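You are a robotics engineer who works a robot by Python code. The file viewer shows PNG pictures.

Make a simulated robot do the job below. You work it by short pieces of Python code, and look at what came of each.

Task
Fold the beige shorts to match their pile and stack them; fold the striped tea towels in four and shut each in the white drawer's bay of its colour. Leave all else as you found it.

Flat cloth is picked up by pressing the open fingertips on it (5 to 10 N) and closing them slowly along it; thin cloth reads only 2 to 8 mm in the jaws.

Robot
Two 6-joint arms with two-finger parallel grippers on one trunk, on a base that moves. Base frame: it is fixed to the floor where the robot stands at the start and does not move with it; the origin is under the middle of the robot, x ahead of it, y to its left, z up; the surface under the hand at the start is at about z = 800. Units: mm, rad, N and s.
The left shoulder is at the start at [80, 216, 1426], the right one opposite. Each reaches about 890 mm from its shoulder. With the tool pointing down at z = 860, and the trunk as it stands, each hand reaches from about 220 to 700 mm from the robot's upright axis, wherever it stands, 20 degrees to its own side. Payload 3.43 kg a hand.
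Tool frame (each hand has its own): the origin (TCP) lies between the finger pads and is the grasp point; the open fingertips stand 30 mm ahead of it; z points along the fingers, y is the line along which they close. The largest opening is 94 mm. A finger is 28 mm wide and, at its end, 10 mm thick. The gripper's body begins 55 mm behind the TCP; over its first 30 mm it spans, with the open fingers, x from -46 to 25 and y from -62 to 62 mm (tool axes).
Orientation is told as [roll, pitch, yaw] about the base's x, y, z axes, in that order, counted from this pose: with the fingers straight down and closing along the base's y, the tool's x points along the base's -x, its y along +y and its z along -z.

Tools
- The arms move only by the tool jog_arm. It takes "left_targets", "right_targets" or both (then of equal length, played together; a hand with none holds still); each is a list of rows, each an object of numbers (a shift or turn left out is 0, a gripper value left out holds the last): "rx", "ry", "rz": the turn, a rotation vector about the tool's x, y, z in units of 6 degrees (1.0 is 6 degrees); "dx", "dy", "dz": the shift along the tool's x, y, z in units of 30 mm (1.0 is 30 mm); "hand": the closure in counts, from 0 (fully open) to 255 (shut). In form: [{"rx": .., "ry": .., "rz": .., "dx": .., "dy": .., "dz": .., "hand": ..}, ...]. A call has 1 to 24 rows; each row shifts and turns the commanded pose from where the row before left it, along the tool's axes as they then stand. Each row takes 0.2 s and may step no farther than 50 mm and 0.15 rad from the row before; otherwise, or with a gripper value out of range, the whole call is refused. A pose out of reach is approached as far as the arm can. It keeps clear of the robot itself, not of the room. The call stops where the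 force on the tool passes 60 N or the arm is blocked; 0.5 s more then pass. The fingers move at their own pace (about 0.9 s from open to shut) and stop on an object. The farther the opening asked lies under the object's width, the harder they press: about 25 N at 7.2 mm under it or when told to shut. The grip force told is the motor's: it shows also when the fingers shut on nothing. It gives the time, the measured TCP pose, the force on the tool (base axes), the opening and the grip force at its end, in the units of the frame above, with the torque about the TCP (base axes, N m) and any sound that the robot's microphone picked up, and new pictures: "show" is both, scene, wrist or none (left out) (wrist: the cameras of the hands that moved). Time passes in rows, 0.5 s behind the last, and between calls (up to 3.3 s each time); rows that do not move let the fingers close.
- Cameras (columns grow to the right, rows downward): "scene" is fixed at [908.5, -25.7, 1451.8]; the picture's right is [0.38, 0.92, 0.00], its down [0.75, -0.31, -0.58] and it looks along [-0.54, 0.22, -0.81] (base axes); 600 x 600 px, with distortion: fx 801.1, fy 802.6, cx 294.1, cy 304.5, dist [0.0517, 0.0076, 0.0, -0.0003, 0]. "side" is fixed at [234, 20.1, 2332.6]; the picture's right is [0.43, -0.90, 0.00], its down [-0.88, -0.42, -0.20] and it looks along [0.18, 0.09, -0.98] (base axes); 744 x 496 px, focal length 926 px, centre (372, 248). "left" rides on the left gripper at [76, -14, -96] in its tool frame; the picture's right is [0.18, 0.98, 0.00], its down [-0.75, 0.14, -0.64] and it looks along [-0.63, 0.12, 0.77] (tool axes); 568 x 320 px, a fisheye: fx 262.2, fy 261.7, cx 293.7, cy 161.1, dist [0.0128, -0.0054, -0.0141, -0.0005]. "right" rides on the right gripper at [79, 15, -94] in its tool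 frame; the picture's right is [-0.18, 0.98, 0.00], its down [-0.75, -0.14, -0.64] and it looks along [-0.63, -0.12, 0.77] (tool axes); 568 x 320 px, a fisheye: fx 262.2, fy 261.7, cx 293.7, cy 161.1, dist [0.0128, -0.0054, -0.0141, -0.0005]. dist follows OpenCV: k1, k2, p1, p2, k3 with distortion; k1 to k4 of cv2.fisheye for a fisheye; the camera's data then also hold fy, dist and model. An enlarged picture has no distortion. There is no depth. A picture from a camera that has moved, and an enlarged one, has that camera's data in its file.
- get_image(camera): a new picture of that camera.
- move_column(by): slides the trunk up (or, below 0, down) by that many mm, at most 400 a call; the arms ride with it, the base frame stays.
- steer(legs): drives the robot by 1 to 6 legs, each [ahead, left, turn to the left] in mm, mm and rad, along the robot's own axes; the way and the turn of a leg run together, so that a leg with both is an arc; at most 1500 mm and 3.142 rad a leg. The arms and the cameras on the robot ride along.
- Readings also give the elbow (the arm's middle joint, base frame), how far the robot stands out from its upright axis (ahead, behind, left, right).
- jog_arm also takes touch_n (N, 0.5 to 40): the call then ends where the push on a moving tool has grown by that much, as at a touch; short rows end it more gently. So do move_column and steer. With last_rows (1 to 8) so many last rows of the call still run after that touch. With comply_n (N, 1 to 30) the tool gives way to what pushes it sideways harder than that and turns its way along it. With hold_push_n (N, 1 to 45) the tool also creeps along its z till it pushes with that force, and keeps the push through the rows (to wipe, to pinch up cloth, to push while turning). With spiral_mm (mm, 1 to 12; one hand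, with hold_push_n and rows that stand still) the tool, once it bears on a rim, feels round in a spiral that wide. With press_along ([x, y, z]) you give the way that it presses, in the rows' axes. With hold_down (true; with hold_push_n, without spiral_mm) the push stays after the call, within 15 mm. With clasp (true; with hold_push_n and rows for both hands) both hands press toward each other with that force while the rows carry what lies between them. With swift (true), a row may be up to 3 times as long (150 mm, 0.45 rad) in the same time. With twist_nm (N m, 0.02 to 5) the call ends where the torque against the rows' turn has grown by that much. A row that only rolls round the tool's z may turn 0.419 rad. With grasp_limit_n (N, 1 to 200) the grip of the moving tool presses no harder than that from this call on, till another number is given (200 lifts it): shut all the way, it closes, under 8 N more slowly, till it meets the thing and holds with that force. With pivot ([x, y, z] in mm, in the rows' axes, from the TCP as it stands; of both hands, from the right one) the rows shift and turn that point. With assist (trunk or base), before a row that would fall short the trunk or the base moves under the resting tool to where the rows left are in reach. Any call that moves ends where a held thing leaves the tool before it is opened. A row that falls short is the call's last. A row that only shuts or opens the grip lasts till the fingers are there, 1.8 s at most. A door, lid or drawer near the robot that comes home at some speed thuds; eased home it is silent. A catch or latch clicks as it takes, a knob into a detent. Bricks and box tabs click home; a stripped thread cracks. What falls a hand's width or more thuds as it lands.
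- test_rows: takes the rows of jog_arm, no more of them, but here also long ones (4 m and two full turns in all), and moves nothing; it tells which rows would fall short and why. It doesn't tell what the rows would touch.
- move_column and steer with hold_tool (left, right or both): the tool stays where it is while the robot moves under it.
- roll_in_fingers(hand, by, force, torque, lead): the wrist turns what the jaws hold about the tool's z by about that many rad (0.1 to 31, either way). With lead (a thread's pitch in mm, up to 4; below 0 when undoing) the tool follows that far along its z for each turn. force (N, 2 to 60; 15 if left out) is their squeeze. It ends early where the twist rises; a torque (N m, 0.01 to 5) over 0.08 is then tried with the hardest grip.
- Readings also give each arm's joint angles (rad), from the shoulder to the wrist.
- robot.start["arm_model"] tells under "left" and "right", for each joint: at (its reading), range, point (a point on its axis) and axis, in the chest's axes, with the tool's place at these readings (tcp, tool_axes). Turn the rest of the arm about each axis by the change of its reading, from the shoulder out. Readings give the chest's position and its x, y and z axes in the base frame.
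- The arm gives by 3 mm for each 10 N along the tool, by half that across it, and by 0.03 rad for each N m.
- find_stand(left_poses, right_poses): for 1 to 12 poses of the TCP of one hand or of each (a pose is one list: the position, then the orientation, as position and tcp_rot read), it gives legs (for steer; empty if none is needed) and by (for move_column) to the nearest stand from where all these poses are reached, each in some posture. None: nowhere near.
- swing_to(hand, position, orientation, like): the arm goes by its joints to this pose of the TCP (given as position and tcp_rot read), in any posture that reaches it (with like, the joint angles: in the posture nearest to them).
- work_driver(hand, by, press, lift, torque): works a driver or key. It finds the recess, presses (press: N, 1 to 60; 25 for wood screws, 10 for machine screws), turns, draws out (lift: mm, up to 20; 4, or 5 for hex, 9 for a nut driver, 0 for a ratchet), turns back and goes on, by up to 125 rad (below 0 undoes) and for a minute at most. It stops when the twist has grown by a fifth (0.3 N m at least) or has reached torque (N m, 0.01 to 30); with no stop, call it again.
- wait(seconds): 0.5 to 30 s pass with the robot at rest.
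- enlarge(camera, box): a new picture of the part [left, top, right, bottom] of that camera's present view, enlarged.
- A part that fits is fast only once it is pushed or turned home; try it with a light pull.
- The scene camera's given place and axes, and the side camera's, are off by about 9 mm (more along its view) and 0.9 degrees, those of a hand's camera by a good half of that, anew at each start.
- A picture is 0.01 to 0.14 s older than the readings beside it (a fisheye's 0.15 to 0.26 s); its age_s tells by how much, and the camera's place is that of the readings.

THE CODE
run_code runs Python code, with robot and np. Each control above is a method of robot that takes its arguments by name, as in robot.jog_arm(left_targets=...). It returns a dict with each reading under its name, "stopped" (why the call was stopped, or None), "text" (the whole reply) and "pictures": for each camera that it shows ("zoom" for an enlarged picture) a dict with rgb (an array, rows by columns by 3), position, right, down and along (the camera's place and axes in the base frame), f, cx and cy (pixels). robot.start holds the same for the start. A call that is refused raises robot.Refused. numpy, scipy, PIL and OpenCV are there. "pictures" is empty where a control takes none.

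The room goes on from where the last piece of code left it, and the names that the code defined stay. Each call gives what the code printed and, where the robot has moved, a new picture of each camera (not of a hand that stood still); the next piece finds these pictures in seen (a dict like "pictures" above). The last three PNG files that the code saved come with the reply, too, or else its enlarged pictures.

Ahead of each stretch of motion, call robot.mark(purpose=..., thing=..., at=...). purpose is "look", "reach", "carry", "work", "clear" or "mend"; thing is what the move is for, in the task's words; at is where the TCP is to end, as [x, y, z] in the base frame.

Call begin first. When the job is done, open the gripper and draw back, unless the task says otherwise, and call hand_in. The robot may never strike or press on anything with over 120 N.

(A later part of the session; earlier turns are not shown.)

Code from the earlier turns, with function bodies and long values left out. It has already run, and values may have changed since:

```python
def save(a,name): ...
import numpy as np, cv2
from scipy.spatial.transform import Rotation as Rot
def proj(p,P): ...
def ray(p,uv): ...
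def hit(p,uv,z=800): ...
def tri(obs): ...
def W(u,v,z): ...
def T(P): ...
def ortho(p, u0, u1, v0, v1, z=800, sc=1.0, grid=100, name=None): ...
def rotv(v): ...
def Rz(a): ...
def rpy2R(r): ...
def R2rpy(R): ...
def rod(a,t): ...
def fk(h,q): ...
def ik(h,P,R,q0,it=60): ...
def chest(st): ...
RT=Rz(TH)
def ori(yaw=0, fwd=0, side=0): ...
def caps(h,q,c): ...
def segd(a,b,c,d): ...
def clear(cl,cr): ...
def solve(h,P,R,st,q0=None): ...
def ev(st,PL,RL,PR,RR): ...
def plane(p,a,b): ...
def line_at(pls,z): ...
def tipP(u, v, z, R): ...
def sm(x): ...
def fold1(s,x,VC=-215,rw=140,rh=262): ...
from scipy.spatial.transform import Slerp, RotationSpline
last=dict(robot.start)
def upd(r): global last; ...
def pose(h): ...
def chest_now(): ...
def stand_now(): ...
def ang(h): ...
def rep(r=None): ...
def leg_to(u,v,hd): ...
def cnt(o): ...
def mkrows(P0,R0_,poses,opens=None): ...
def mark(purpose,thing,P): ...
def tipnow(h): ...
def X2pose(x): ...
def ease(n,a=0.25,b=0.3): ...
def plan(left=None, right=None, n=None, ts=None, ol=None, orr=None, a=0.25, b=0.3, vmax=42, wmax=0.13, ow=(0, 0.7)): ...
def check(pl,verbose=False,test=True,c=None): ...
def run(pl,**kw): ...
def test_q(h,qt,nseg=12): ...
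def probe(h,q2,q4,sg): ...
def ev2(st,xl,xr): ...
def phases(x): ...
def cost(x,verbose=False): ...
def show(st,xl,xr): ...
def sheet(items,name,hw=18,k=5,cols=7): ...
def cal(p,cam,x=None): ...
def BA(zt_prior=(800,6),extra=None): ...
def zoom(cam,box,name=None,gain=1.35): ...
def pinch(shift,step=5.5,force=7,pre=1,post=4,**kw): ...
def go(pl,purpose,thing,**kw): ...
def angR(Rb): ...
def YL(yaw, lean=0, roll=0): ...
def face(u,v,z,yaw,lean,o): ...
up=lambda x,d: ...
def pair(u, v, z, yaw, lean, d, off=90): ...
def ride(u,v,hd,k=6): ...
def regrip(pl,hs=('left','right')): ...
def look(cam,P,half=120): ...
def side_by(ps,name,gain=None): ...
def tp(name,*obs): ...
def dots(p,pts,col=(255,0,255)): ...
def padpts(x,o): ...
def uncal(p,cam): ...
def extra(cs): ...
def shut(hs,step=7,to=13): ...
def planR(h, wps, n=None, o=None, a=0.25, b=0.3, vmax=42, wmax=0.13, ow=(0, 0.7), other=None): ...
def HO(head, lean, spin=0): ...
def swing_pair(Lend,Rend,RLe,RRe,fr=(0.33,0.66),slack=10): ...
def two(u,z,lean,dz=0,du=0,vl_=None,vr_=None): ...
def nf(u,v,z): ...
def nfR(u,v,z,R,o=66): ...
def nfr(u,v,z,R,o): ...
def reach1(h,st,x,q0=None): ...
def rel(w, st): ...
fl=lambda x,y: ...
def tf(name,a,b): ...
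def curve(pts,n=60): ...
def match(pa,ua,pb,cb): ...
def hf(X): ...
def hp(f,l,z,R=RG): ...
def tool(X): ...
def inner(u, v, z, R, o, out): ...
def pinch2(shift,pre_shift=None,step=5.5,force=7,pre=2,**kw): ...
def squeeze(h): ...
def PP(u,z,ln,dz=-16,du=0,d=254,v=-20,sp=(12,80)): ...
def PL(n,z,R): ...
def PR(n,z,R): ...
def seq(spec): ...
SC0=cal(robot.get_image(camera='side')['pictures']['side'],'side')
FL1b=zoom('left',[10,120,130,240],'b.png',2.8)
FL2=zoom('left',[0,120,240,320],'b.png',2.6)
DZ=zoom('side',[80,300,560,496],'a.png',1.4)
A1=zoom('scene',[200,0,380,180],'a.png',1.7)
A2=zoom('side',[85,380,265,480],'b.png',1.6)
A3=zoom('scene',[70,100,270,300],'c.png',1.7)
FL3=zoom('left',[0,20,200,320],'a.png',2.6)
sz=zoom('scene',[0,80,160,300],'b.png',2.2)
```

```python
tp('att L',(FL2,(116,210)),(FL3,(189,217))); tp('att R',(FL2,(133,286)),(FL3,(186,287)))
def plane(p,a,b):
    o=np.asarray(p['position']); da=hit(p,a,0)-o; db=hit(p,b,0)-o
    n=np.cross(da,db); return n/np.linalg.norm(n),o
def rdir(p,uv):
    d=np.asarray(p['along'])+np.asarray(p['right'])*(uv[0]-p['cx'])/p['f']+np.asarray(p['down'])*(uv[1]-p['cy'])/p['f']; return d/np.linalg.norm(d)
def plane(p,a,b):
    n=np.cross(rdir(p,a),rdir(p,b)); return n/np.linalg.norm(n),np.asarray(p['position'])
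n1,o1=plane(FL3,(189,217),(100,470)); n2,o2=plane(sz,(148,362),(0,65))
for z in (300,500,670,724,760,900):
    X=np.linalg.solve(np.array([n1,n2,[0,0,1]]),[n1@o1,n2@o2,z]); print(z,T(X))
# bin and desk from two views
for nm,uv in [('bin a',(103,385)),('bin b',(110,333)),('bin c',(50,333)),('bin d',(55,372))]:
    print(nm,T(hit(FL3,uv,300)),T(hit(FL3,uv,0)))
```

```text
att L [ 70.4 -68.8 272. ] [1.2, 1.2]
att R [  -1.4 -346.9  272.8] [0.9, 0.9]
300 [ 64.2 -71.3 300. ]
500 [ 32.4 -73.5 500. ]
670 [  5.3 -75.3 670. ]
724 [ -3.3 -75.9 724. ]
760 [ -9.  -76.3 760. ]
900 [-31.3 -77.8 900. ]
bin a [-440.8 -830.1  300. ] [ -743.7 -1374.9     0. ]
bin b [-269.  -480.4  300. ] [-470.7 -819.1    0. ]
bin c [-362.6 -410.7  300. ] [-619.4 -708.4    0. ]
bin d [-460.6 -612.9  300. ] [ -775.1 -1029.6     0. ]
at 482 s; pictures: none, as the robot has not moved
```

```python
t0=tipnow('left')
pl=planR('left',[(t0[0]-65,t0[1],t0[2],ori(-89.6,26,0))],n=7,a=0.25,b=0.35)
# keep the bar (16 mm behind the tips) on its line while the lean eases
P0,R0_=pose('left'); B0=P0+14*R0_[:,2]
ss=ease(7,0.25,0.35); sl=Slerp([0,1],Rot.from_matrix([R0_,R0_]))
pl=planR('left',[(t0[0]-65,t0[1],t0[2],R0_)],n=7,a=0.25,b=0.35)
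r=go(pl,'work','white drawer',comply_n=8,touch_n=14)
DZ=zoom('side',[80,300,560,496],'a.png',1.4)
```

```text
rows 7 step 12 turn 0.00 clear 324
  left {'err': 0.05, 'marg': 0.27, 'elbow': 2.15, 'wrist': 0.83, 'wallv': 406.34, 'wallu': 838.07, 'lowarm': 745.8, 'dq': 0.1} [-0.44, -0.88, 0.0, 2.19, -0.3, -0.84, -0.98]
stopped: None
t 485.2 stand u -149 v -178 hd 0.0 H 1290
left tip [ 88.3  21.2 710.9] ang [-89.6  30.8   0.1] F [ 3.1 -5.5 -0.6] open 11.8 grip 24.8 q [-0.426, -0.881, 0.0, 2.19, -0.291, -0.834, -0.991]
right tip [ 577.5 -295.4  830.5] ang [88.7 11.9  0. ] F [-2.2 -0.1 -1. ] open 25.7 grip 0.1 q [-0.162, 0.805, 0.0, 0.869, -0.031, -1.47, -1.388]
at 485 s; pictures: scene, left, side, a.png
```

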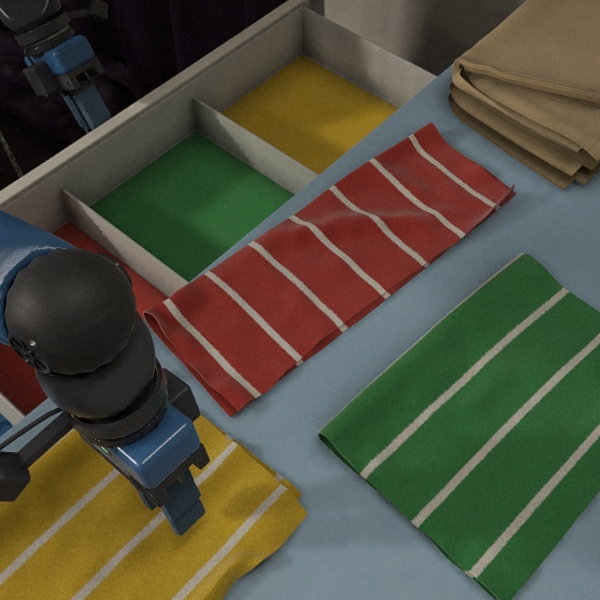

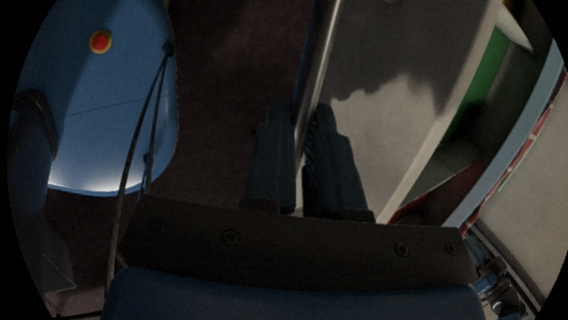

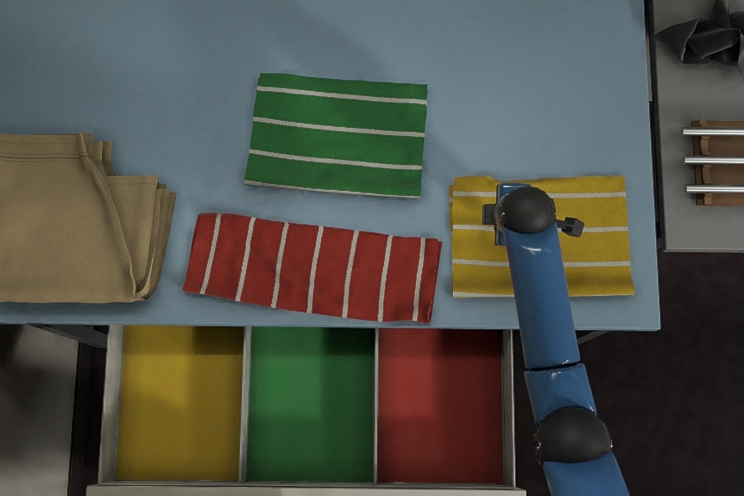

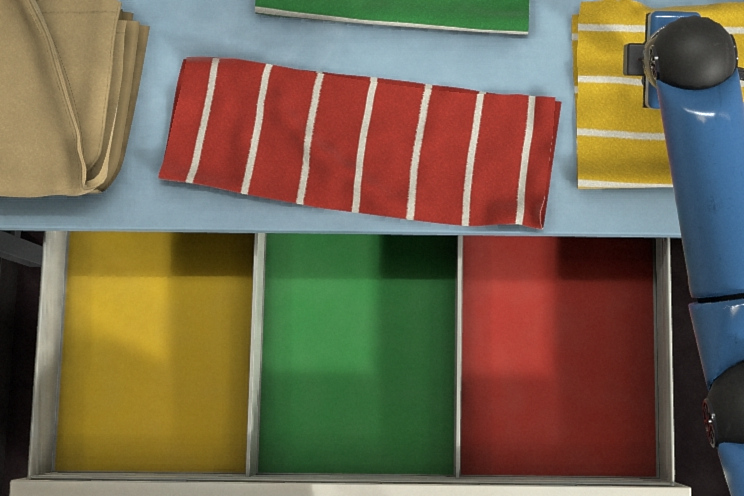

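```python
import time
t=time.time(); reach1('right',(-110,-250,40,1250),(545,14,803,ori(0,0,0))); print(time.time()-t)
ZR=zoom('side',[170,190,455,340])
im=ortho(ZR,385,600,-215,245,803,2.4,50); save(np.clip(im*1.05,0,255),'a.png')
ZS=zoom('scene',[130,110,530,430]); im=ortho(ZS,385,600,-215,245,803,2.4,50); save(np.clip(im*1.1,0,255),'b.png')
```

```text
0.002511262893676758
at 485 s; pictures: a.png, b.png
```

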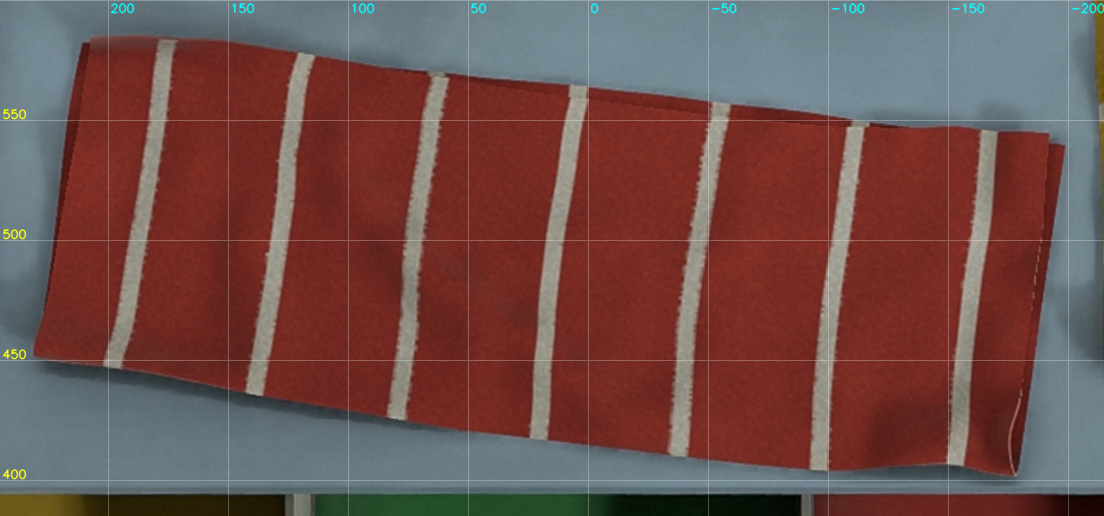

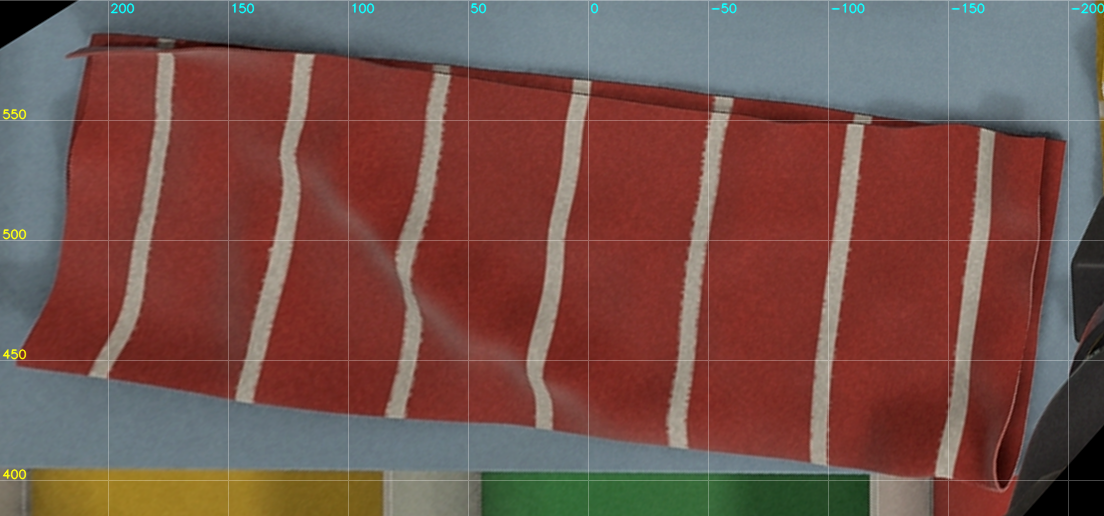

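```python
def evp(st,wl,wr,ql=None,qr=None):
    c=chest((st[0],st[1],np.radians(st[2]),st[3])); o=[]
    for h,w,q0 in (('left',wl,ql),('right',wr,qr)):
        o.append(solve(h,W(*w[:3])-30*w[3][:,2],w[3],c,q0))
    (ql,el,ml,cl),(qr,er,mr,cr)=o
    low=min(min(a[2],b[2])-r for cp in (cl,cr) for a,b,r in cp[:3])
    return dict(err=max(el,er),marg=min(ml.min(),mr.min()),elb=min(ql[3],qr[3]),clear=clear(cl,cr),low=low,inw=max(-ql[0],-qr[0]),ql=ql,qr=qr,cl=cl,cr=cr)
def pe(e): print({k:round(float(v),2) for k,v in e.items() if k not in('ql','qr','cl','cr')},np.round(e['ql'],2).tolist(),np.round(e['qr'],2).tolist())
def umax(v):
    d=max(0,abs(v-21)-85)
    return min(-85, 74-np.sqrt(max(0,205**2-d*d)))
def search(wl,wr,vs,hds,Hs,top=4,us=(0,)):
    res=[]
    for v in vs:
      for du in us:
        for hd in hds:
            for H in Hs:
                st=(umax(v)-du,v,hd,H); e=evp(st,wl,wr)
                if e['err']>1 or e['marg']<0.1 or e['elb']<0.4 or e['low']<815: continue
                res.append((e['clear'],st,e))
    res.sort(key=lambda x:-x[0])
    for c_,st,e in res[:top]: print(np.round(st),end=' '); pe(e)
    return res
t=time.time()
for ln in (15,25):
    print('near lean',ln)
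    wl=(438,18,805,HO(-6.3,ln,0)); wr=(546,6,803,HO(-6.3,0,0))
    res=search(wl,wr,(-150,-200,-250,-300),(0,10,20,30,40),(1200,1280,1350),top=5)
print(time.time()-t)
```

```text
near lean 15
[ -85 -200   40 1350] {'err': 0.05, 'marg': 0.38, 'elb': 1.04, 'clear': -13.42, 'low': 978.64, 'inw': 0.68} [-0.68, 0.55, 0.0, 1.04, 0.03, -1.34, -0.13] [0.06, 0.54, 0.0, 1.08, -0.0, -1.62, 0.75]
[ -85 -200   30 1350] {'err': 0.03, 'marg': 0.5, 'elb': 0.81, 'clear': -13.43, 'low': 960.61, 'inw': 0.53} [-0.53, 0.42, 0.0, 1.26, 0.03, -1.42, -0.11] [-0.14, 0.7, 0.0, 0.81, -0.0, -1.51, 0.77]
[-112. -150.   30. 1350.] {'err': 0.03, 'marg': 0.48, 'elb': 0.87, 'clear': -13.44, 'low': 973.75, 'inw': 0.62} [-0.62, 0.52, 0.0, 1.1, 0.0, -1.36, -0.01] [-0.04, 0.66, 0.0, 0.87, -0.0, -1.53, 0.67]
[ -85 -250   40 1280] {'err': 0.03, 'marg': 0.25, 'elb': 1.11, 'clear': -13.44, 'low': 933.86, 'inw': 0.59} [-0.59, 0.57, 0.0, 1.24, 0.06, -1.55, -0.21] [-0.01, 0.65, 0.0, 1.11, -0.0, -1.76, 0.82]
[ -85 -250   40 1350] {'err': 0.03, 'marg': 0.48, 'elb': 0.87, 'clear': -13.45, 'low': 980.41, 'inw': 0.59} [-0.59, 0.56, 0.0, 1.02, 0.06, -1.33, -0.22] [-0.01, 0.66, 0.0, 0.87, -0.0, -1.53, 0.82]
near lean 25
[-112. -150.   20. 1200.] {'err': 0.04, 'marg': 0.15, 'elb': 1.03, 'clear': 5.38, 'low': 824.18, 'inw': 0.46} [-0.46, 0.37, 0.0, 1.77, -0.0, -1.71, 0.0] [-0.23, 0.83, 0.0, 1.03, -0.0, -1.86, 0.69]
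[ -85 -250   40 1280] {'err': 0.03, 'marg': 0.25, 'elb': 1.11, 'clear': 5.37, 'low': 912.56, 'inw': 0.57} [-0.57, 0.45, 0.0, 1.39, 0.1, -1.42, -0.23] [-0.01, 0.65, 0.0, 1.11, -0.0, -1.76, 0.82]
[ -85 -250   40 1350] {'err': 0.03, 'marg': 0.48, 'elb': 0.87, 'clear': 5.37, 'low': 957.99, 'inw': 0.57} [-0.57, 0.44, 0.0, 1.19, 0.11, -1.2, -0.25] [-0.01, 0.66, 0.0, 0.87, -0.0, -1.53, 0.82]
[ -85 -250   30 1200] {'err': 0.02, 'marg': 0.15, 'elb': 1.03, 'clear': 5.37, 'low': 829.67, 'inw': 0.41} [-0.41, 0.4, 0.0, 1.72, 0.09, -1.7, -0.19] [-0.2, 0.83, 0.0, 1.03, -0.0, -1.86, 0.84]
[ -85 -200   20 1280] {'err': 0.03, 'marg': 0.42, 'elb': 0.74, 'clear': 5.36, 'low': 882.37, 'inw': 0.35} [-0.35, 0.22, 0.0, 1.73, 0.05, -1.52, -0.1] [-0.32, 0.85, 0.0, 0.74, -0.0, -1.59, 0.78]
1.0131747722625732
at 485 s; pictures: none, as the robot has not moved
```

```python
def evp(st,wl,wr,ql=None,qr=None):
    c=chest((st[0],st[1],np.radians(st[2]),st[3])); o=[]
    for h,w,q0 in (('left',wl,ql),('right',wr,qr)):
        P=W(*w[:3])-30*w[3][:,2]; s=solve(h,P,w[3],c,q0)
        if abs(s[0][6])>np.pi or s[1]>1:
            q=s[0].copy(); q[6]=(q[6]+np.pi)%(2*np.pi)-np.pi; s2=solve(h,P,w[3],c,q)
            if s2[1]<=s[1]+0.5: s=s2
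        o.append(s)
    (ql,el,ml,cl),(qr,er,mr,cr)=o
    low=min(min(a[2],b[2])-r for cp in (cl,cr) for a,b,r in cp[:3])
    return dict(err=max(el,er),marg=min(ml.min(),mr.min()),elb=min(ql[3],qr[3]),clear=clear(cl,cr),low=low,inw=max(-ql[0],-qr[0]),ql=ql,qr=qr,cl=cl,cr=cr)
for ln in (10,15,20):
    print('near lean',ln)
    wl=(438,18,805,HO(-6.3,ln,0)); wr=(546,6,803,HO(-6.3,0,180))
    res=search(wl,wr,(-150,-200,-250,-300),(0,10,20,30,40),(1200,1280,1350),top=5)
print('present stand')
for ln in (15,20,25,30):
    pe(evp((-150,-178,0,1290),(438,18,805,HO(-6.3,ln,0)),(546,6,803,HO(-6.3,0,180))))
    pe(evp((-100,-200,15,1290),(438,18,805,HO(-6.3,ln,0)),(546,6,803,HO(-6.3,0,180))))
```

```text
near lean 10
[ -85 -300   40 1350] {'err': 0.0, 'marg': 0.44, 'elb': 0.48, 'clear': 31.55, 'low': 996.43, 'inw': 0.51} [-0.51, 0.67, 0.0, 0.85, 0.05, -1.35, -0.3] [-0.07, 0.87, 0.0, 0.48, -0.0, -1.35, -2.26]
[ -85 -300   30 1200] {'err': 0.01, 'marg': 0.11, 'elb': 0.73, 'clear': 29.94, 'low': 867.61, 'inw': 0.34} [-0.34, 0.59, 0.0, 1.47, 0.05, -1.89, -0.27] [-0.26, 0.98, 0.0, 0.73, -0.0, -1.71, -2.25]
[ -85 -300   40 1280] {'err': 0.0, 'marg': 0.36, 'elb': 0.86, 'clear': 29.65, 'low': 949.8, 'inw': 0.51} [-0.51, 0.66, 0.0, 1.09, 0.05, -1.58, -0.29] [-0.07, 0.79, 0.0, 0.86, -0.0, -1.65, -2.26]
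[ -85 -300   40 1200] {'err': 0.0, 'marg': 0.13, 'elb': 1.07, 'clear': 26.67, 'low': 895.81, 'inw': 0.51} [-0.51, 0.7, 0.0, 1.26, 0.05, -1.8, -0.28] [-0.07, 0.81, 0.0, 1.07, -0.0, -1.88, -2.26]
[ -85 -250   30 1280] {'err': 0.05, 'marg': 0.32, 'elb': 0.82, 'clear': 25.52, 'low': 926.85, 'inw': 0.44} [-0.44, 0.51, 0.0, 1.35, 0.03, -1.69, -0.19] [-0.2, 0.81, 0.0, 0.82, -0.0, -1.63, -2.31]
near lean 15
[ -85 -300   40 1280] {'err': 0.0, 'marg': 0.36, 'elb': 0.86, 'clear': 40.89, 'low': 937.61, 'inw': 0.5} [-0.5, 0.59, 0.0, 1.2, 0.08, -1.54, -0.3] [-0.07, 0.79, 0.0, 0.86, -0.0, -1.65, -2.26]
[ -85 -300   40 1350] {'err': 0.0, 'marg': 0.44, 'elb': 0.48, 'clear': 40.89, 'low': 985.02, 'inw': 0.5} [-0.5, 0.59, 0.0, 0.97, 0.08, -1.32, -0.32] [-0.07, 0.87, 0.0, 0.48, -0.0, -1.35, -2.26]
[ -85 -300   30 1200] {'err': 0.01, 'marg': 0.17, 'elb': 0.73, 'clear': 40.88, 'low': 855.19, 'inw': 0.33} [-0.33, 0.53, 0.0, 1.55, 0.08, -1.84, -0.27] [-0.26, 0.98, 0.0, 0.73, -0.0, -1.71, -2.25]
[ -85 -250   40 1350] {'err': 0.03, 'marg': 0.48, 'elb': 0.87, 'clear': 39.6, 'low': 980.41, 'inw': 0.59} [-0.59, 0.56, 0.0, 1.02, 0.06, -1.33, -0.22] [-0.01, 0.66, 0.0, 0.87, -0.0, -1.53, -2.32]
[ -85 -250   30 1280] {'err': 0.0, 'marg': 0.38, 'elb': 0.82, 'clear': 39.35, 'low': 917.42, 'inw': 0.43} [-0.43, 0.45, 0.0, 1.44, 0.05, -1.63, -0.2] [-0.2, 0.81, 0.0, 0.82, -0.0, -1.63, -2.31]
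near lean 20
[ -85 -250   40 1350] {'err': 0.03, 'marg': 0.48, 'elb': 0.87, 'clear': 50.1, 'low': 968.6, 'inw': 0.58} [-0.58, 0.5, 0.0, 1.12, 0.08, -1.27, -0.24] [-0.01, 0.66, 0.0, 0.87, -0.0, -1.53, -2.32]
[ -85 -250   30 1280] {'err': 0.0, 'marg': 0.38, 'elb': 0.82, 'clear': 50.1, 'low': 906.98, 'inw': 0.42} [-0.42, 0.39, 0.0, 1.51, 0.07, -1.56, -0.2] [-0.2, 0.81, 0.0, 0.82, -0.0, -1.63, -2.31]
[ -85 -300   40 1280] {'err': 0.0, 'marg': 0.36, 'elb': 0.86, 'clear': 50.1, 'low': 926.38, 'inw': 0.49} [-0.49, 0.53, 0.0, 1.28, 0.11, -1.48, -0.31] [-0.07, 0.79, 0.0, 0.86, -0.0, -1.65, -2.26]
[ -85 -300   40 1350] {'err': 0.0, 'marg': 0.44, 'elb': 0.48, 'clear': 50.1, 'low': 972.7, 'inw': 0.49} [-0.49, 0.53, 0.0, 1.07, 0.11, -1.26, -0.34] [-0.07, 0.87, 0.0, 0.48, -0.0, -1.35, -2.26]
[ -85 -300   30 1200] {'err': 0.01, 'marg': 0.24, 'elb': 0.73, 'clear': 50.09, 'low': 843.79, 'inw': 0.32} [-0.32, 0.48, 0.0, 1.63, 0.11, -1.77, -0.28] [-0.26, 0.98, 0.0, 0.73, -0.0, -1.71, -2.25]
present stand
{'err': 362.08, 'marg': 0.22, 'elb': 0.25, 'clear': 167.33, 'low': 901.14, 'inw': 0.58} [-0.03, 0.29, 0.0, 1.65, 0.02, -1.68, -0.08] [-0.58, 1.48, 0.0, 0.25, 0.0, -1.0, -2.46]
{'err': 10.4, 'marg': 0.23, 'elb': 0.26, 'clear': 33.64, 'low': 904.33, 'inw': 0.39} [-0.27, 0.31, 0.0, 1.62, 0.03, -1.67, -0.09] [-0.39, 1.07, 0.0, 0.26, -0.0, -1.34, -2.38]
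{'err': 362.08, 'marg': 0.22, 'elb': 0.25, 'clear': 186.41, 'low': 893.89, 'inw': 0.58} [-0.02, 0.23, 0.0, 1.71, 0.03, -1.59, -0.08] [-0.58, 1.48, 0.0, 0.25, 0.0, -1.0, -2.46]
{'err': 10.4, 'marg': 0.23, 'elb': 0.26, 'clear': 42.9, 'low': 896.64, 'inw': 0.39} [-0.27, 0.25, 0.0, 1.68, 0.04, -1.58, -0.1] [-0.39, 1.07, 0.0, 0.26, -0.0, -1.34, -2.38]
{'err': 362.08, 'marg': 0.22, 'elb': 0.25, 'clear': 206.23, 'low': 887.8, 'inw': 0.58} [-0.02, 0.18, 0.0, 1.76, 0.04, -1.5, -0.08] [-0.58, 1.48, 0.0, 0.25, 0.0, -1.0, -2.46]
{'err': 10.4, 'marg': 0.23, 'elb': 0.26, 'clear': 52.03, 'low': 890.13, 'inw': 0.39} [-0.26, 0.2, 0.0, 1.73, 0.05, -1.49, -0.1] [-0.39, 1.07, 0.0, 0.26, -0.0, -1.34, -2.38]
{'err': 362.08, 'marg': 0.22, 'elb': 0.25, 'clear': 221.35, 'low': 882.91, 'inw': 0.58} [-0.02, 0.12, 0.0, 1.8, 0.05, -1.4, -0.09] [-0.58, 1.48, 0.0, 0.25, 0.0, -1.0, -2.46]
{'err': 10.4, 'marg': 0.23, 'elb': 0.26, 'clear': 53.21, 'low': 884.82, 'inw': 0.39} [-0.26, 0.14, 0.0, 1.77, 0.06, -1.39, -0.11] [-0.39, 1.07, 0.0, 0.26, -0.0, -1.34, -2.38]
at 485 s; pictures: none, as the robot has not moved
```

```python
ST=(-95,-240,28,1290)
LN=12
RLg=HO(-6.4,LN,0); RRg=HO(-6.4,0,180)
gL=(440,20.5,808.4,RLg); gR=(545,8.2,804.5,RRg)
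pe(evp(ST,gL,gR))
def pair(c,yaw,wl=gL,wr=gR,lean=0):
    # the pair as a rigid body: middle at c, turned by yaw about the vertical, then leaned about the ridge
    m=(np.array(wl[:3])+np.array(wr[:3]))/2; M=Rz(np.radians(yaw))
    ax=M@(np.array(wl[:3])-np.array(wr[:3])); ax[2]=0; ax/=np.linalg.norm(ax)
    Ml=rotv(-ax*np.radians(lean)); MM=Ml@M; MB=RT@MM@RT.T
    return [(*(np.array(c)+MM@(np.array(w[:3])-m)),MB@w[3]) for w in (wl,wr)]
for H,c,yaw,ln in [(1290,(492,14,860),0,0),(1440,(492,14,1015),0,0),(1440,(420,-90,1015),-40,0),(1440,(365,-202,960),-83.6,0),(1440,(365,-202,880),-83.6,0),(1290,(365,-202,880),-83.6,0),(1290,(280,-202,790),-83.6,10),(1290,(195,-202,695),-83.6,15),(1350,(365,-202,880),-83.6,0),(1350,(195,-202,695),-83.6,15),(1400,(195,-202,695),-83.6,15),(1440,(195,-202,695),-83.6,15)]:
    a,b=pair(c,yaw,lean=ln); print(H,c,yaw,end=' '); pe(evp((*ST[:3],H),a,b))
print(np.round(a[:3]),np.round(b[:3]),T(a[3][:,2]*100),T(b[3][:,2]*100))
```

```text
{'err': 0.04, 'marg': 0.37, 'elb': 0.68, 'clear': 28.62, 'low': 931.67, 'inw': 0.41} [-0.41, 0.49, 0.0, 1.36, 0.04, -1.64, -0.18] [-0.22, 0.87, 0.0, 0.68, -0.0, -1.55, -2.32]
1290 (492, 14, 860) 0 {'err': 0.0, 'marg': 0.22, 'elb': 0.88, 'clear': 25.72, 'low': 942.98, 'inw': 0.42} [-0.42, 0.52, 0.0, 1.47, 0.04, -1.79, -0.17] [-0.22, 0.85, 0.0, 0.88, -0.0, -1.73, -2.32]
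1440 (492, 14, 1015) 0 {'err': 0.0, 'marg': 0.21, 'elb': 0.89, 'clear': 25.49, 'low': 1093.94, 'inw': 0.42} [-0.42, 0.53, 0.0, 1.48, 0.04, -1.8, -0.17] [-0.22, 0.85, 0.0, 0.89, -0.0, -1.75, -2.32]
1440 (420, -90, 1015) -40 {'err': 0.03, 'marg': -0.1, 'elb': 1.66, 'clear': 32.4, 'low': 1066.29, 'inw': 0.5} [-0.5, 0.42, 0.0, 1.66, 0.16, -1.93, -0.73] [-0.12, 0.39, 0.0, 1.72, 0.0, -2.1, -1.72]
1440 (365, -202, 960) -83.6 {'err': 0.0, 'marg': -0.05, 'elb': 1.46, 'clear': 32.39, 'low': 1024.52, 'inw': 0.67} [-0.67, 0.43, 0.0, 1.46, 0.21, -1.85, -1.33] [0.04, -0.04, 0.0, 2.1, -0.0, -2.06, -1.12]
1440 (365, -202, 880) -83.6 {'err': 0.0, 'marg': 0.2, 'elb': 1.24, 'clear': 32.39, 'low': 1015.3, 'inw': 0.67} [-0.67, 0.41, 0.0, 1.24, 0.21, -1.61, -1.38] [0.04, -0.1, 0.0, 1.9, -0.0, -1.8, -1.12]
1290 (365, -202, 880) -83.6 {'err': 0.0, 'marg': -0.29, 'elb': 1.59, 'clear': 32.39, 'low': 878.38, 'inw': 0.67} [-0.67, 0.49, 0.0, 1.59, 0.23, -2.03, -1.28] [0.04, 0.06, 0.0, 2.24, -0.0, -2.29, -1.12]
1290 (280, -202, 790) -83.6 {'err': 0.01, 'marg': 0.2, 'elb': 1.87, 'clear': 32.39, 'low': 880.38, 'inw': 0.72} [-0.72, 0.09, 0.0, 1.87, 0.17, -1.74, -1.31] [-0.22, -0.37, 0.0, 2.31, -0.12, -1.81, -0.9]
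1290 (195, -202, 695) -83.6 {'err': 0.01, 'marg': 0.45, 'elb': 1.88, 'clear': 32.39, 'low': 852.43, 'inw': 0.81} [-0.81, -0.22, 0.0, 1.88, 0.12, -1.34, -1.28] [-0.69, -0.58, 0.0, 2.12, -0.24, -1.44, -0.38]
1350 (365, -202, 880) -83.6 {'err': 0.0, 'marg': -0.09, 'elb': 1.48, 'clear': 32.39, 'low': 934.78, 'inw': 0.67} [-0.67, 0.44, 0.0, 1.48, 0.22, -1.88, -1.32] [0.04, -0.03, 0.0, 2.12, -0.0, -2.09, -1.12]
1350 (195, -202, 695) -83.6 {'err': 0.0, 'marg': 0.61, 'elb': 1.67, 'clear': 32.39, 'low': 878.87, 'inw': 0.81} [-0.81, -0.2, 0.0, 1.67, 0.13, -1.16, -1.31] [-0.69, -0.54, 0.0, 1.91, -0.25, -1.28, -0.33]
1400 (195, -202, 695) -83.6 {'err': 0.0, 'marg': 0.67, 'elb': 1.47, 'clear': 32.39, 'low': 878.87, 'inw': 0.81} [-0.81, -0.16, 0.0, 1.47, 0.14, -1.0, -1.33] [-0.69, -0.49, 0.0, 1.71, -0.27, -1.14, -0.29]
1440 (195, -202, 695) -83.6 {'err': 0.03, 'marg': 0.72, 'elb': 1.28, 'clear': 32.39, 'low': 878.89, 'inw': 0.81} [-0.81, -0.11, 0.0, 1.28, 0.16, -0.87, -1.36] [-0.69, -0.43, 0.0, 1.54, -0.28, -1.02, -0.26]
[ 195. -149.  697.] [ 195. -255.  693.] [ 25.3 -20.9 -94.5] [ 25.9  -0.1 -96.6]
at 485 s; pictures: none, as the robot has not moved
```

```python
hL=rel((gL[0]-6,gL[1],850,RLg),ST); hR=rel((gR[0],gR[1],850,RRg),ST)
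print(np.round(hL[:3]),np.round(hR[:3]))
t0=tipnow('left')
pl0=seq({'left':[(t0[0],t0[1],t0[2],pose('left')[1],30),(t0[0]-0.5,t0[1],t0[2]+1,ori(-89.6,29.5,0),None),(t0[0]-3,t0[1],t0[2]+10,ori(-89.6,27,0),None),(t0[0]-7,t0[1],t0[2]+28,ori(-89.6,23,0),None)]})
check(pl0)
# one flowing call: the first rows slip off the bar, the rest carry on
sv=dict(last)
def chain(pl0,h,wps,**kw):
    # plan on from the end of pl0
    global last
    keep=dict(last)
    for hh in pl0['poses']:
        P,R=pl0['poses'][hh][-1]
        _P[hh]=(P,R)
    try: pl=planR(h,wps,**kw)
    finally: _P.clear()
    return pl
_P={}; 
if '_pose0' not in globals(): _pose0=pose
def pose(h): return _P[h] if h in _P else _pose0(h)
def join(p0,p1):
    pl=dict(poses={},rows={},n=p0['n']+p1['n'],mx=max(p0['mx'],p1['mx']),mw=max(p0['mw'],p1['mw']))
    for h in set(p0['poses'])|set(p1['poses']):
        a=p0['poses'].get(h,[pose(h)]*p0['n']); ra=p0['rows'].get(h,[{} for _ in range(p0['n'])])
        b=p1['poses'].get(h,[a[-1]]*p1['n']); rb=p1['rows'].get(h,[{} for _ in range(p1['n'])])
        pl['poses'][h]=a+b; pl['rows'][h]=[dict(x) if x else {'dx':0.0} for x in ra+rb]
    return pl
pl1=chain(pl0,'left',[(82,18,795,ori(-84,17,0)),(150,-15,835,ori(-72,16,0)),(300,-105,850,ori(-52,14,0)),hL],o=60,ow=(0.3,0.8),a=0.05,
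          other=('right',[(570,-290,836,ori(98,10,0)),(560,-282,842,ori(110,7,0)),(546,-272,848,ori(128,3,0)),hR],60))
pl=join(pl0,pl1)
print([T(P+30*R[:,2]).round(0).tolist() for P,R in pl['poses']['left']])
print([r_.get('hand') for r_ in pl['rows']['left']])
check(pl,verbose=False)
```

```text
[ 440. -196.  849.] [ 532. -259.  849.]
rows 4 step 19 turn 0.07 clear 324
  left {'err': 0.04, 'marg': 0.24, 'elbow': 2.19, 'wrist': 0.83, 'wallv': 409.45, 'wallu': 893.63, 'lowarm': 745.76, 'dq': 0.15} [-0.27, -0.86, 0.0, 2.33, -0.12, -1.08, -1.25]
  test: every row is in reach
[[88.0, 21.0, 711.0], [88.0, 21.0, 712.0], [85.0, 21.0, 721.0], [81.0, 21.0, 739.0], [81.0, 20.0, 767.0], [82.0, 18.0, 797.0], [103.0, 8.0, 818.0], [138.0, -9.0, 832.0], [168.0, -24.0, 838.0], [198.0, -41.0, 843.0], [227.0, -59.0, 846.0], [257.0, -78.0, 849.0], [287.0, -97.0, 850.0], [316.0, -115.0, 850.0], [346.0, -134.0, 850.0], [374.0, -152.0, 850.0], [401.0, -170.0, 850.0], [422.0, -184.0, 850.0], [435.0, -193.0, 850.0], [440.0, -196.0, 849.0]]
[174, None, None, None, None, None, None, None, 220, 203, 187, 171, 154, 138, 122, 105, 92, 92, 92, 92]
rows 20 step 41 turn 0.10 clear 30
  left {'err': 0.04, 'marg': 0.01, 'elbow': 1.47, 'wrist': 0.83, 'wallv': 409.45, 'wallu': 517.31, 'lowarm': 745.76, 'dq': 0.2} [-0.41, 0.5, 0.0, 1.47, 0.04, -1.77, -0.17]
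  right {'err': 0.03, 'marg': 0.3, 'elbow': 0.85, 'wrist': 1.47, 'wallv': 790.61, 'wallu': 375.37, 'lowarm': 889.03, 'dq': 0.09} [-0.22, 0.85, 0.0, 0.85, -0.0, -1.7, -2.32]
  test: every row is in reach
at 485 s; pictures: scene, side
```

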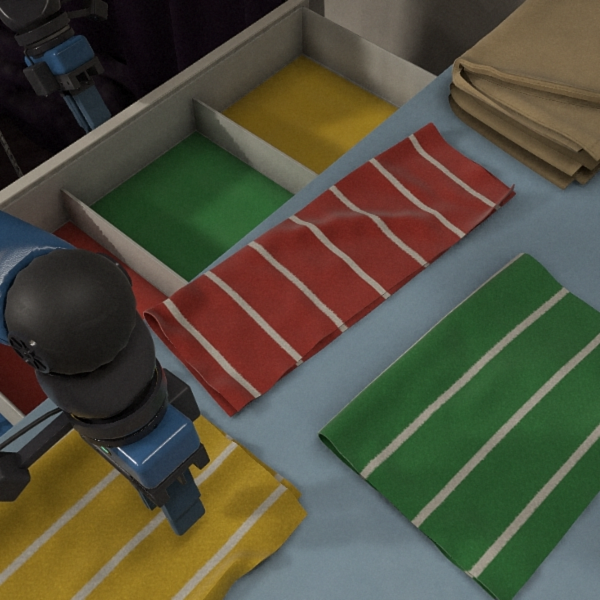

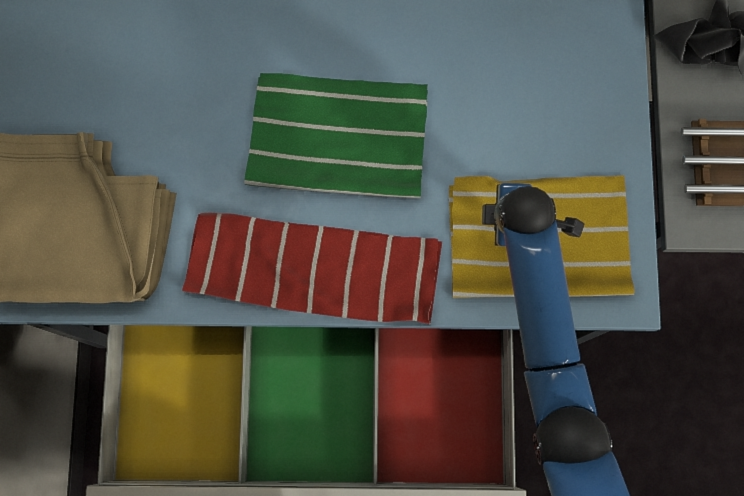

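```python
pl1=chain(pl0,'left',[(82,18,786,ori(-85,20,0)),(150,-15,808,ori(-74,21,0)),(300,-105,836,ori(-52,18,0)),hL],o=60,ow=(0.2,0.8),a=0.05,
          other=('right',[(570,-290,836,ori(98,10,0)),(560,-282,842,ori(110,7,0)),(546,-272,848,ori(128,3,0)),hR],60))
for r_ in pl1['rows']['left']:
    if 'hand' in r_: r_['hand']=min(r_['hand'],174)
pl=join(pl0,pl1)
r=go(pl,'reach','red tea towel',at='left')
lg=ride(*ST[:3]); print(lg)
```

```text
rows 20 step 41 turn 0.11 clear 30
  left {'err': 0.04, 'marg': 0.07, 'elbow': 1.47, 'wrist': 0.83, 'wallv': 409.45, 'wallu': 517.31, 'lowarm': 745.76, 'dq': 0.15} [-0.41, 0.5, 0.0, 1.47, 0.04, -1.77, -0.17]
  right {'err': 0.05, 'marg': 0.3, 'elbow': 0.85, 'wrist': 1.47, 'wallv': 790.61, 'wallu': 375.37, 'lowarm': 889.03, 'dq': 0.1} [-0.22, 0.85, 0.0, 0.85, -0.0, -1.7, -2.32]
stopped: None
t 490.5 stand u -149 v -178 hd 0.0 H 1290
left tip [ 438.3 -197.3  847.1] ang [-35.1   9.6  -6.8] F [-0.2  2.1 -0.2] open 60.0 grip 0.1 q [-0.417, 0.497, 0.0, 1.471, 0.04, -1.765, -0.173]
right tip [ 531.7 -258.8  849.8] ang [145.7  -0.1  -0.1] F [ 0.8 -0.5  0.3] open 59.8 grip 0.0 q [-0.222, 0.85, 0.0, 0.857, -0.002, -1.709, -2.323]
[-143. -190.    5.] [ 445. -162.  847.] 522 515 [ 543. -215.  850.] 745 374
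[-135. -201.    9.] [ 448. -125.  847.] 529 515 [ 551. -171.  850.] 700 363
[-126. -212.   14.] [449. -89. 847.] 537 517 [ 555. -126.  850.] 655 355
[-116. -222.   19.] [447. -53. 847.] 546 522 [555. -81. 850.] 610 352
[-106. -232.   23.] [441. -17. 847.] 545 531 [552. -36. 850.] 565 352
[ -95. -240.   28.] [433.  19. 847.] 510 542 [545.   8. 850.] 521 357
[38.202910356458666, -74.22231414993182, 0.4886367993743072]
at 490 s; pictures: scene, right, left, side
```

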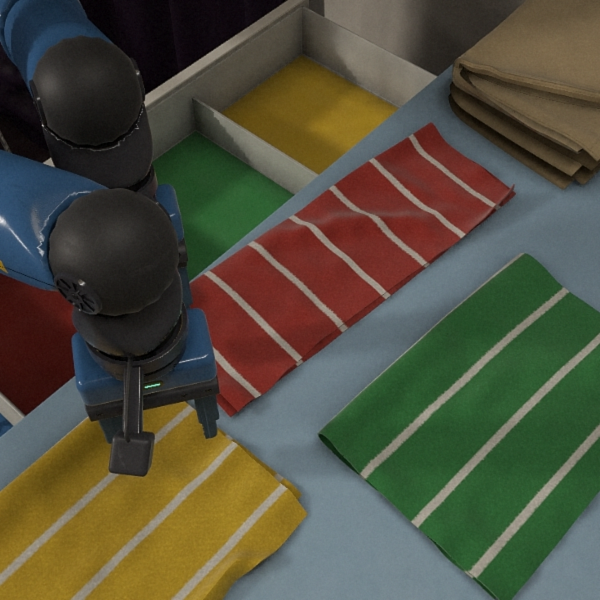

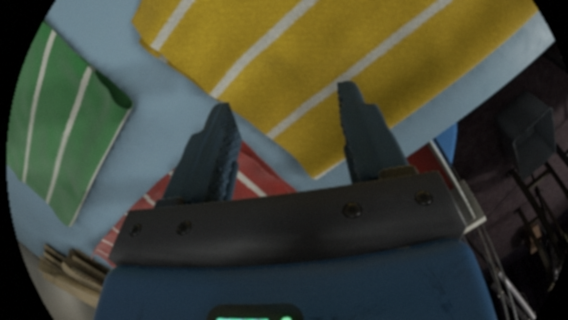

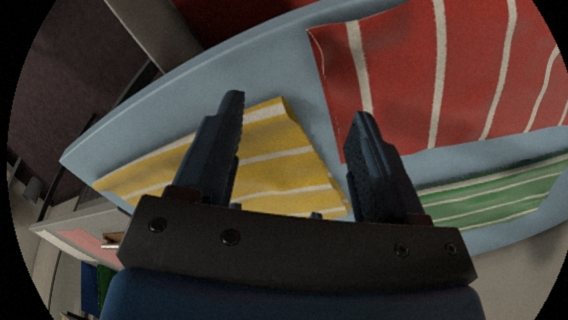

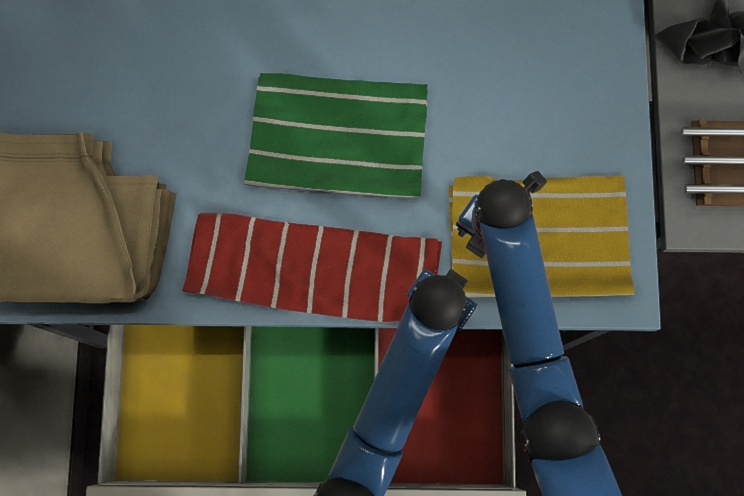

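```python
FR1=zoom('right',[468,60,568,260],'a.png',3.0)
FR2=zoom('right',[490,85,565,185],'b.png',3.0)
```

```text
at 490 s; pictures: a.png, b.png
```

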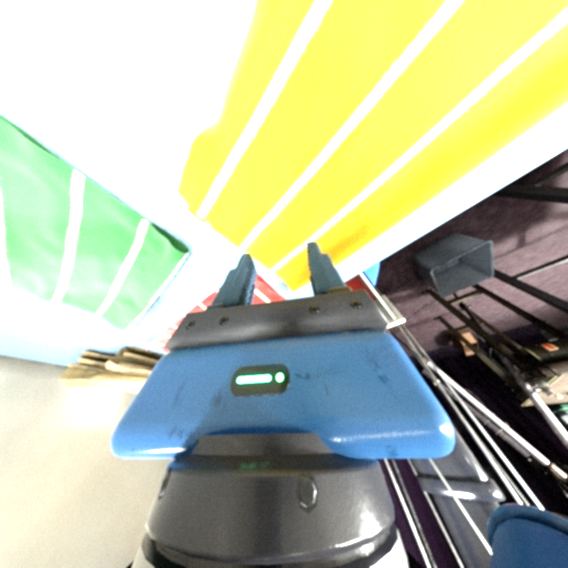

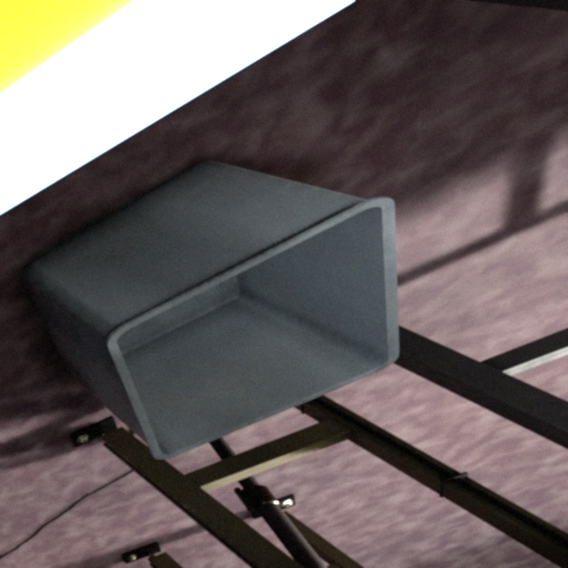

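```python
tp('rim near-left',(FR2,(110,338)),(FL1b,(195,45)))
tp('rim near-right',(FR2,(393,200)),(FL1b,(247,101)))
print('bottom',T(hit(FR2,(27,268),0)),T(hit(FR2,(210,162),0)))
for z in (250,280,310): print(z,T(hit(FR2,(110,338),z)),T(hit(FR2,(393,200),z)))
print('desk feet',T(hit(FR1,(500,190),0)),T(hit(FR1,(425,290),0)),T(hit(FR1,(492,272),0)))
```

```text
rim near-left [-604.  -698.5  167.7] [9.1, 9.1]
rim near-right [-523.2 -980.2  214.2] [2.2, 2.2]
bottom [-539.4 -698.4    0. ] [-530.7 -955.5   -0. ]
250 [-469.4 -656.4  250. ] [-467.9 -947.5  250. ]
280 [-426.1 -642.3  280. ] [-424.6 -921.4  280. ]
310 [-382.8 -628.1  310. ] [-381.4 -895.3  310. ]
desk feet [ -405.  -1192.9    -0. ] [-1069.4  -687.      0. ] [-1236.9 -1166.6     0. ]
at 490 s; pictures: none, as the robot has not moved
```

```python
mark('reach','red tea towel',W(492,14,880))
r=upd(robot.steer(legs=[lg])); rep(r)
```

```text
stopped: None
t 492.4 stand u -95 v -240 hd 28.3 H 1290
left tip [431.4  20.9 847.3] ang [-6.4 11.8 -1.3] F [-1.5  2.1  0. ] open 60.0 grip 0.1 q [-0.417, 0.496, 0.0, 1.473, 0.04, -1.765, -0.175]
right tip [543.3  10.8 849.9] ang [173.9   0.1  -0.1] F [-1.5 -2.4 -1.1] open 59.8 grip 0.0 q [-0.22, 0.85, 0.0, 0.855, -0.003, -1.707, -2.323]
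at 492 s; pictures: scene, right, left, side
```

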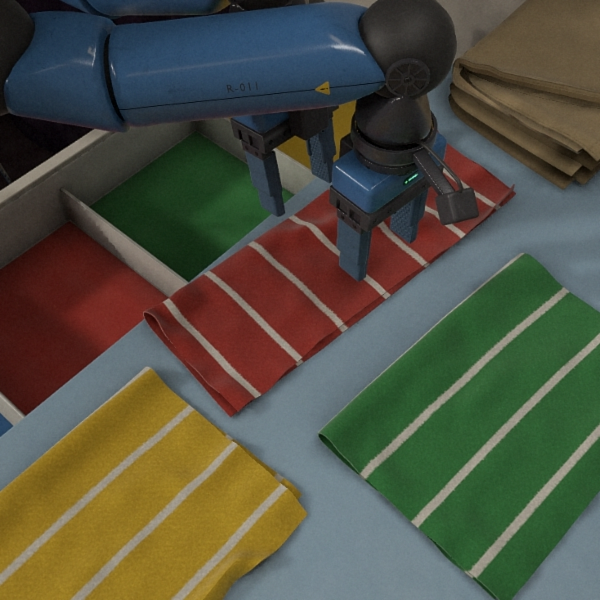

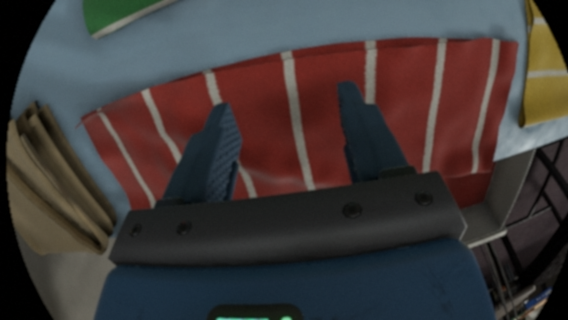

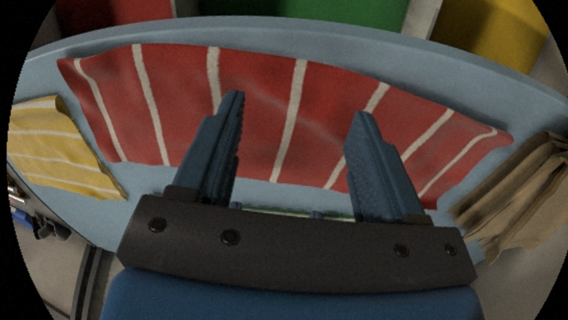

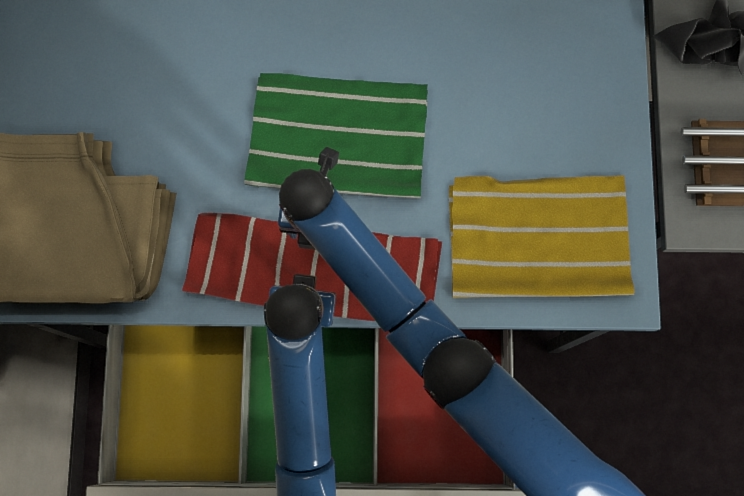

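```python
pL=cal(robot.get_image(camera='left')['pictures']['left'],'left'); pR=cal(robot.get_image(camera='right')['pictures']['right'],'right')
print('left cam: near end',T(hit(pL,(302,60),806)),'far end',T(hit(pL,(274,182),803)))
print('right cam: far end',T(hit(pR,(287,52),802)),T(hit(pR,(288,59),804)),'near end',T(hit(pR,(311,190),808)))
print('corners',T(hit(pL,(57,60),806)),T(hit(pL,(513,139),806)),T(hit(pR,(517,43),802)),T(hit(pR,(82,120),802)))
ZY=zoom('side',[440,160,650,310]); ZG=zoom('side',[230,60,445,210])
a=ortho(ZY,420,680,-535,-190,803,1.7,50); b=ortho(ZG,595,855,-190,155,803,1.7,50)
save(np.clip(np.hstack([a,b])*1.25,0,255),'a.png')
```

```text
left cam: near end [415.3  21.1 806. ] far end [559.5   5.3 803. ]
right cam: far end [567.    5.9 802. ] [562.4   6.5 804. ] near end [437.9  22.5 808. ]
corners [ 405.1 -184.2  806. ] [457.2 237.5 806. ] [ 543.2 -191.   802. ] [582.7 213.3 802. ]
at 492 s; pictures: a.png
```

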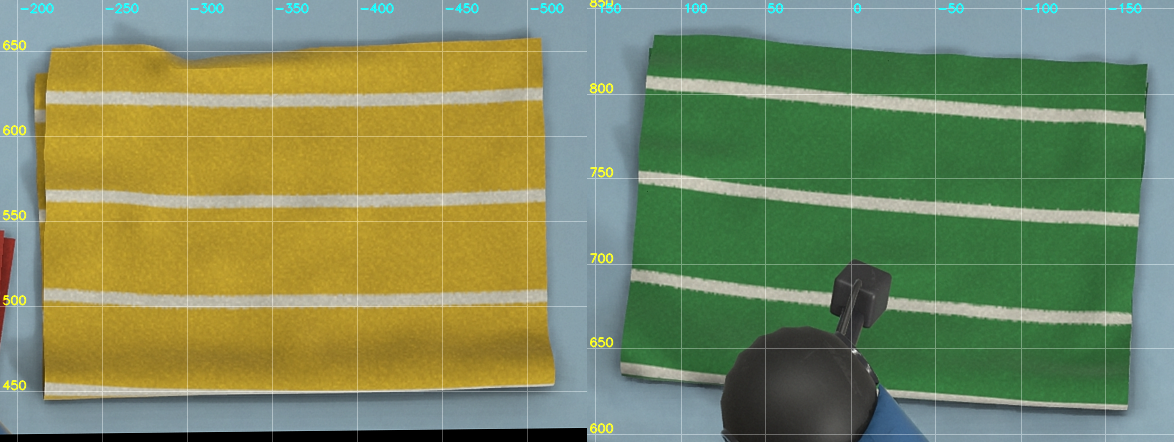

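```python
pl=planR('left',[(439,21.3,808.2,RLg)],n=4,a=0.2,b=0.6,other=('right',[(545,8.6,804.6,RRg)],None))
r=go(pl,'reach','red tea towel',at='left')
if r and not r['stopped']:
    mark('work','red tea towel',pose('left')[0])
    r=pinch2({'left':(0,0),'right':(0,0)},force=6,pre=3); rep(r)
zl=zoom('left',[215,20,395,170]); zr=zoom('right',[200,20,380,170]); side_by([zl,zr],'a.png')
z1=look('scene',W(492,14,815),110); save(np.clip(z1['rgb']*1.5,0,255),'b.png')
```

```text
rows 4 step 16 turn 0.00 clear 29
  left {'err': 0.03, 'marg': 0.27, 'elbow': 1.35, 'wrist': 1.64, 'wallv': 507.29, 'wallu': 536.67, 'lowarm': 875.5, 'dq': 0.04} [-0.42, 0.49, 0.0, 1.35, 0.04, -1.64, -0.18]
  right {'err': 0.0, 'marg': 0.34, 'elbow': 0.69, 'wrist': 1.55, 'wallv': 518.89, 'wallu': 356.16, 'lowarm': 872.6, 'dq': 0.06} [-0.22, 0.86, 0.0, 0.69, -0.0, -1.55, -2.32]
stopped: None
t 493.8 stand u -95 v -240 hd 28.2 H 1290
left tip [439.4  21.3 807.6] ang [-6.4 11.7 -1.3] F [-1.6  1.2 -0.4] open 60.0 grip 0.0 q [-0.417, 0.492, 0.0, 1.353, 0.038, -1.641, -0.178]
right tip [545.8   8.3 804. ] ang [173.5  -0.   -0.2] F [-0.  -2.9  2.2] open 59.8 grip 0.1 q [-0.216, 0.866, 0.0, 0.684, -0.002, -1.552, -2.318]
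stopped: None
t 499.7 stand u -97 v -241 hd 28.2 H 1290
left tip [440.9  20.9 804.6] ang [-6.5 12.  -1.2] F [-2.   2.   4.1] open 4.1 grip 25.4 q [-0.419, 0.496, 0.0, 1.333, 0.037, -1.621, -0.178]
right tip [545.6   9.1 802.9] ang [173.5   0.4  -0. ] F [-0.8 -1.9  7.5] open 4.8 grip 25.5 q [-0.216, 0.869, 0.0, 0.67, -0.003, -1.536, -2.316]
at 500 s; pictures: scene, right, left, side, a.png, b.png
```

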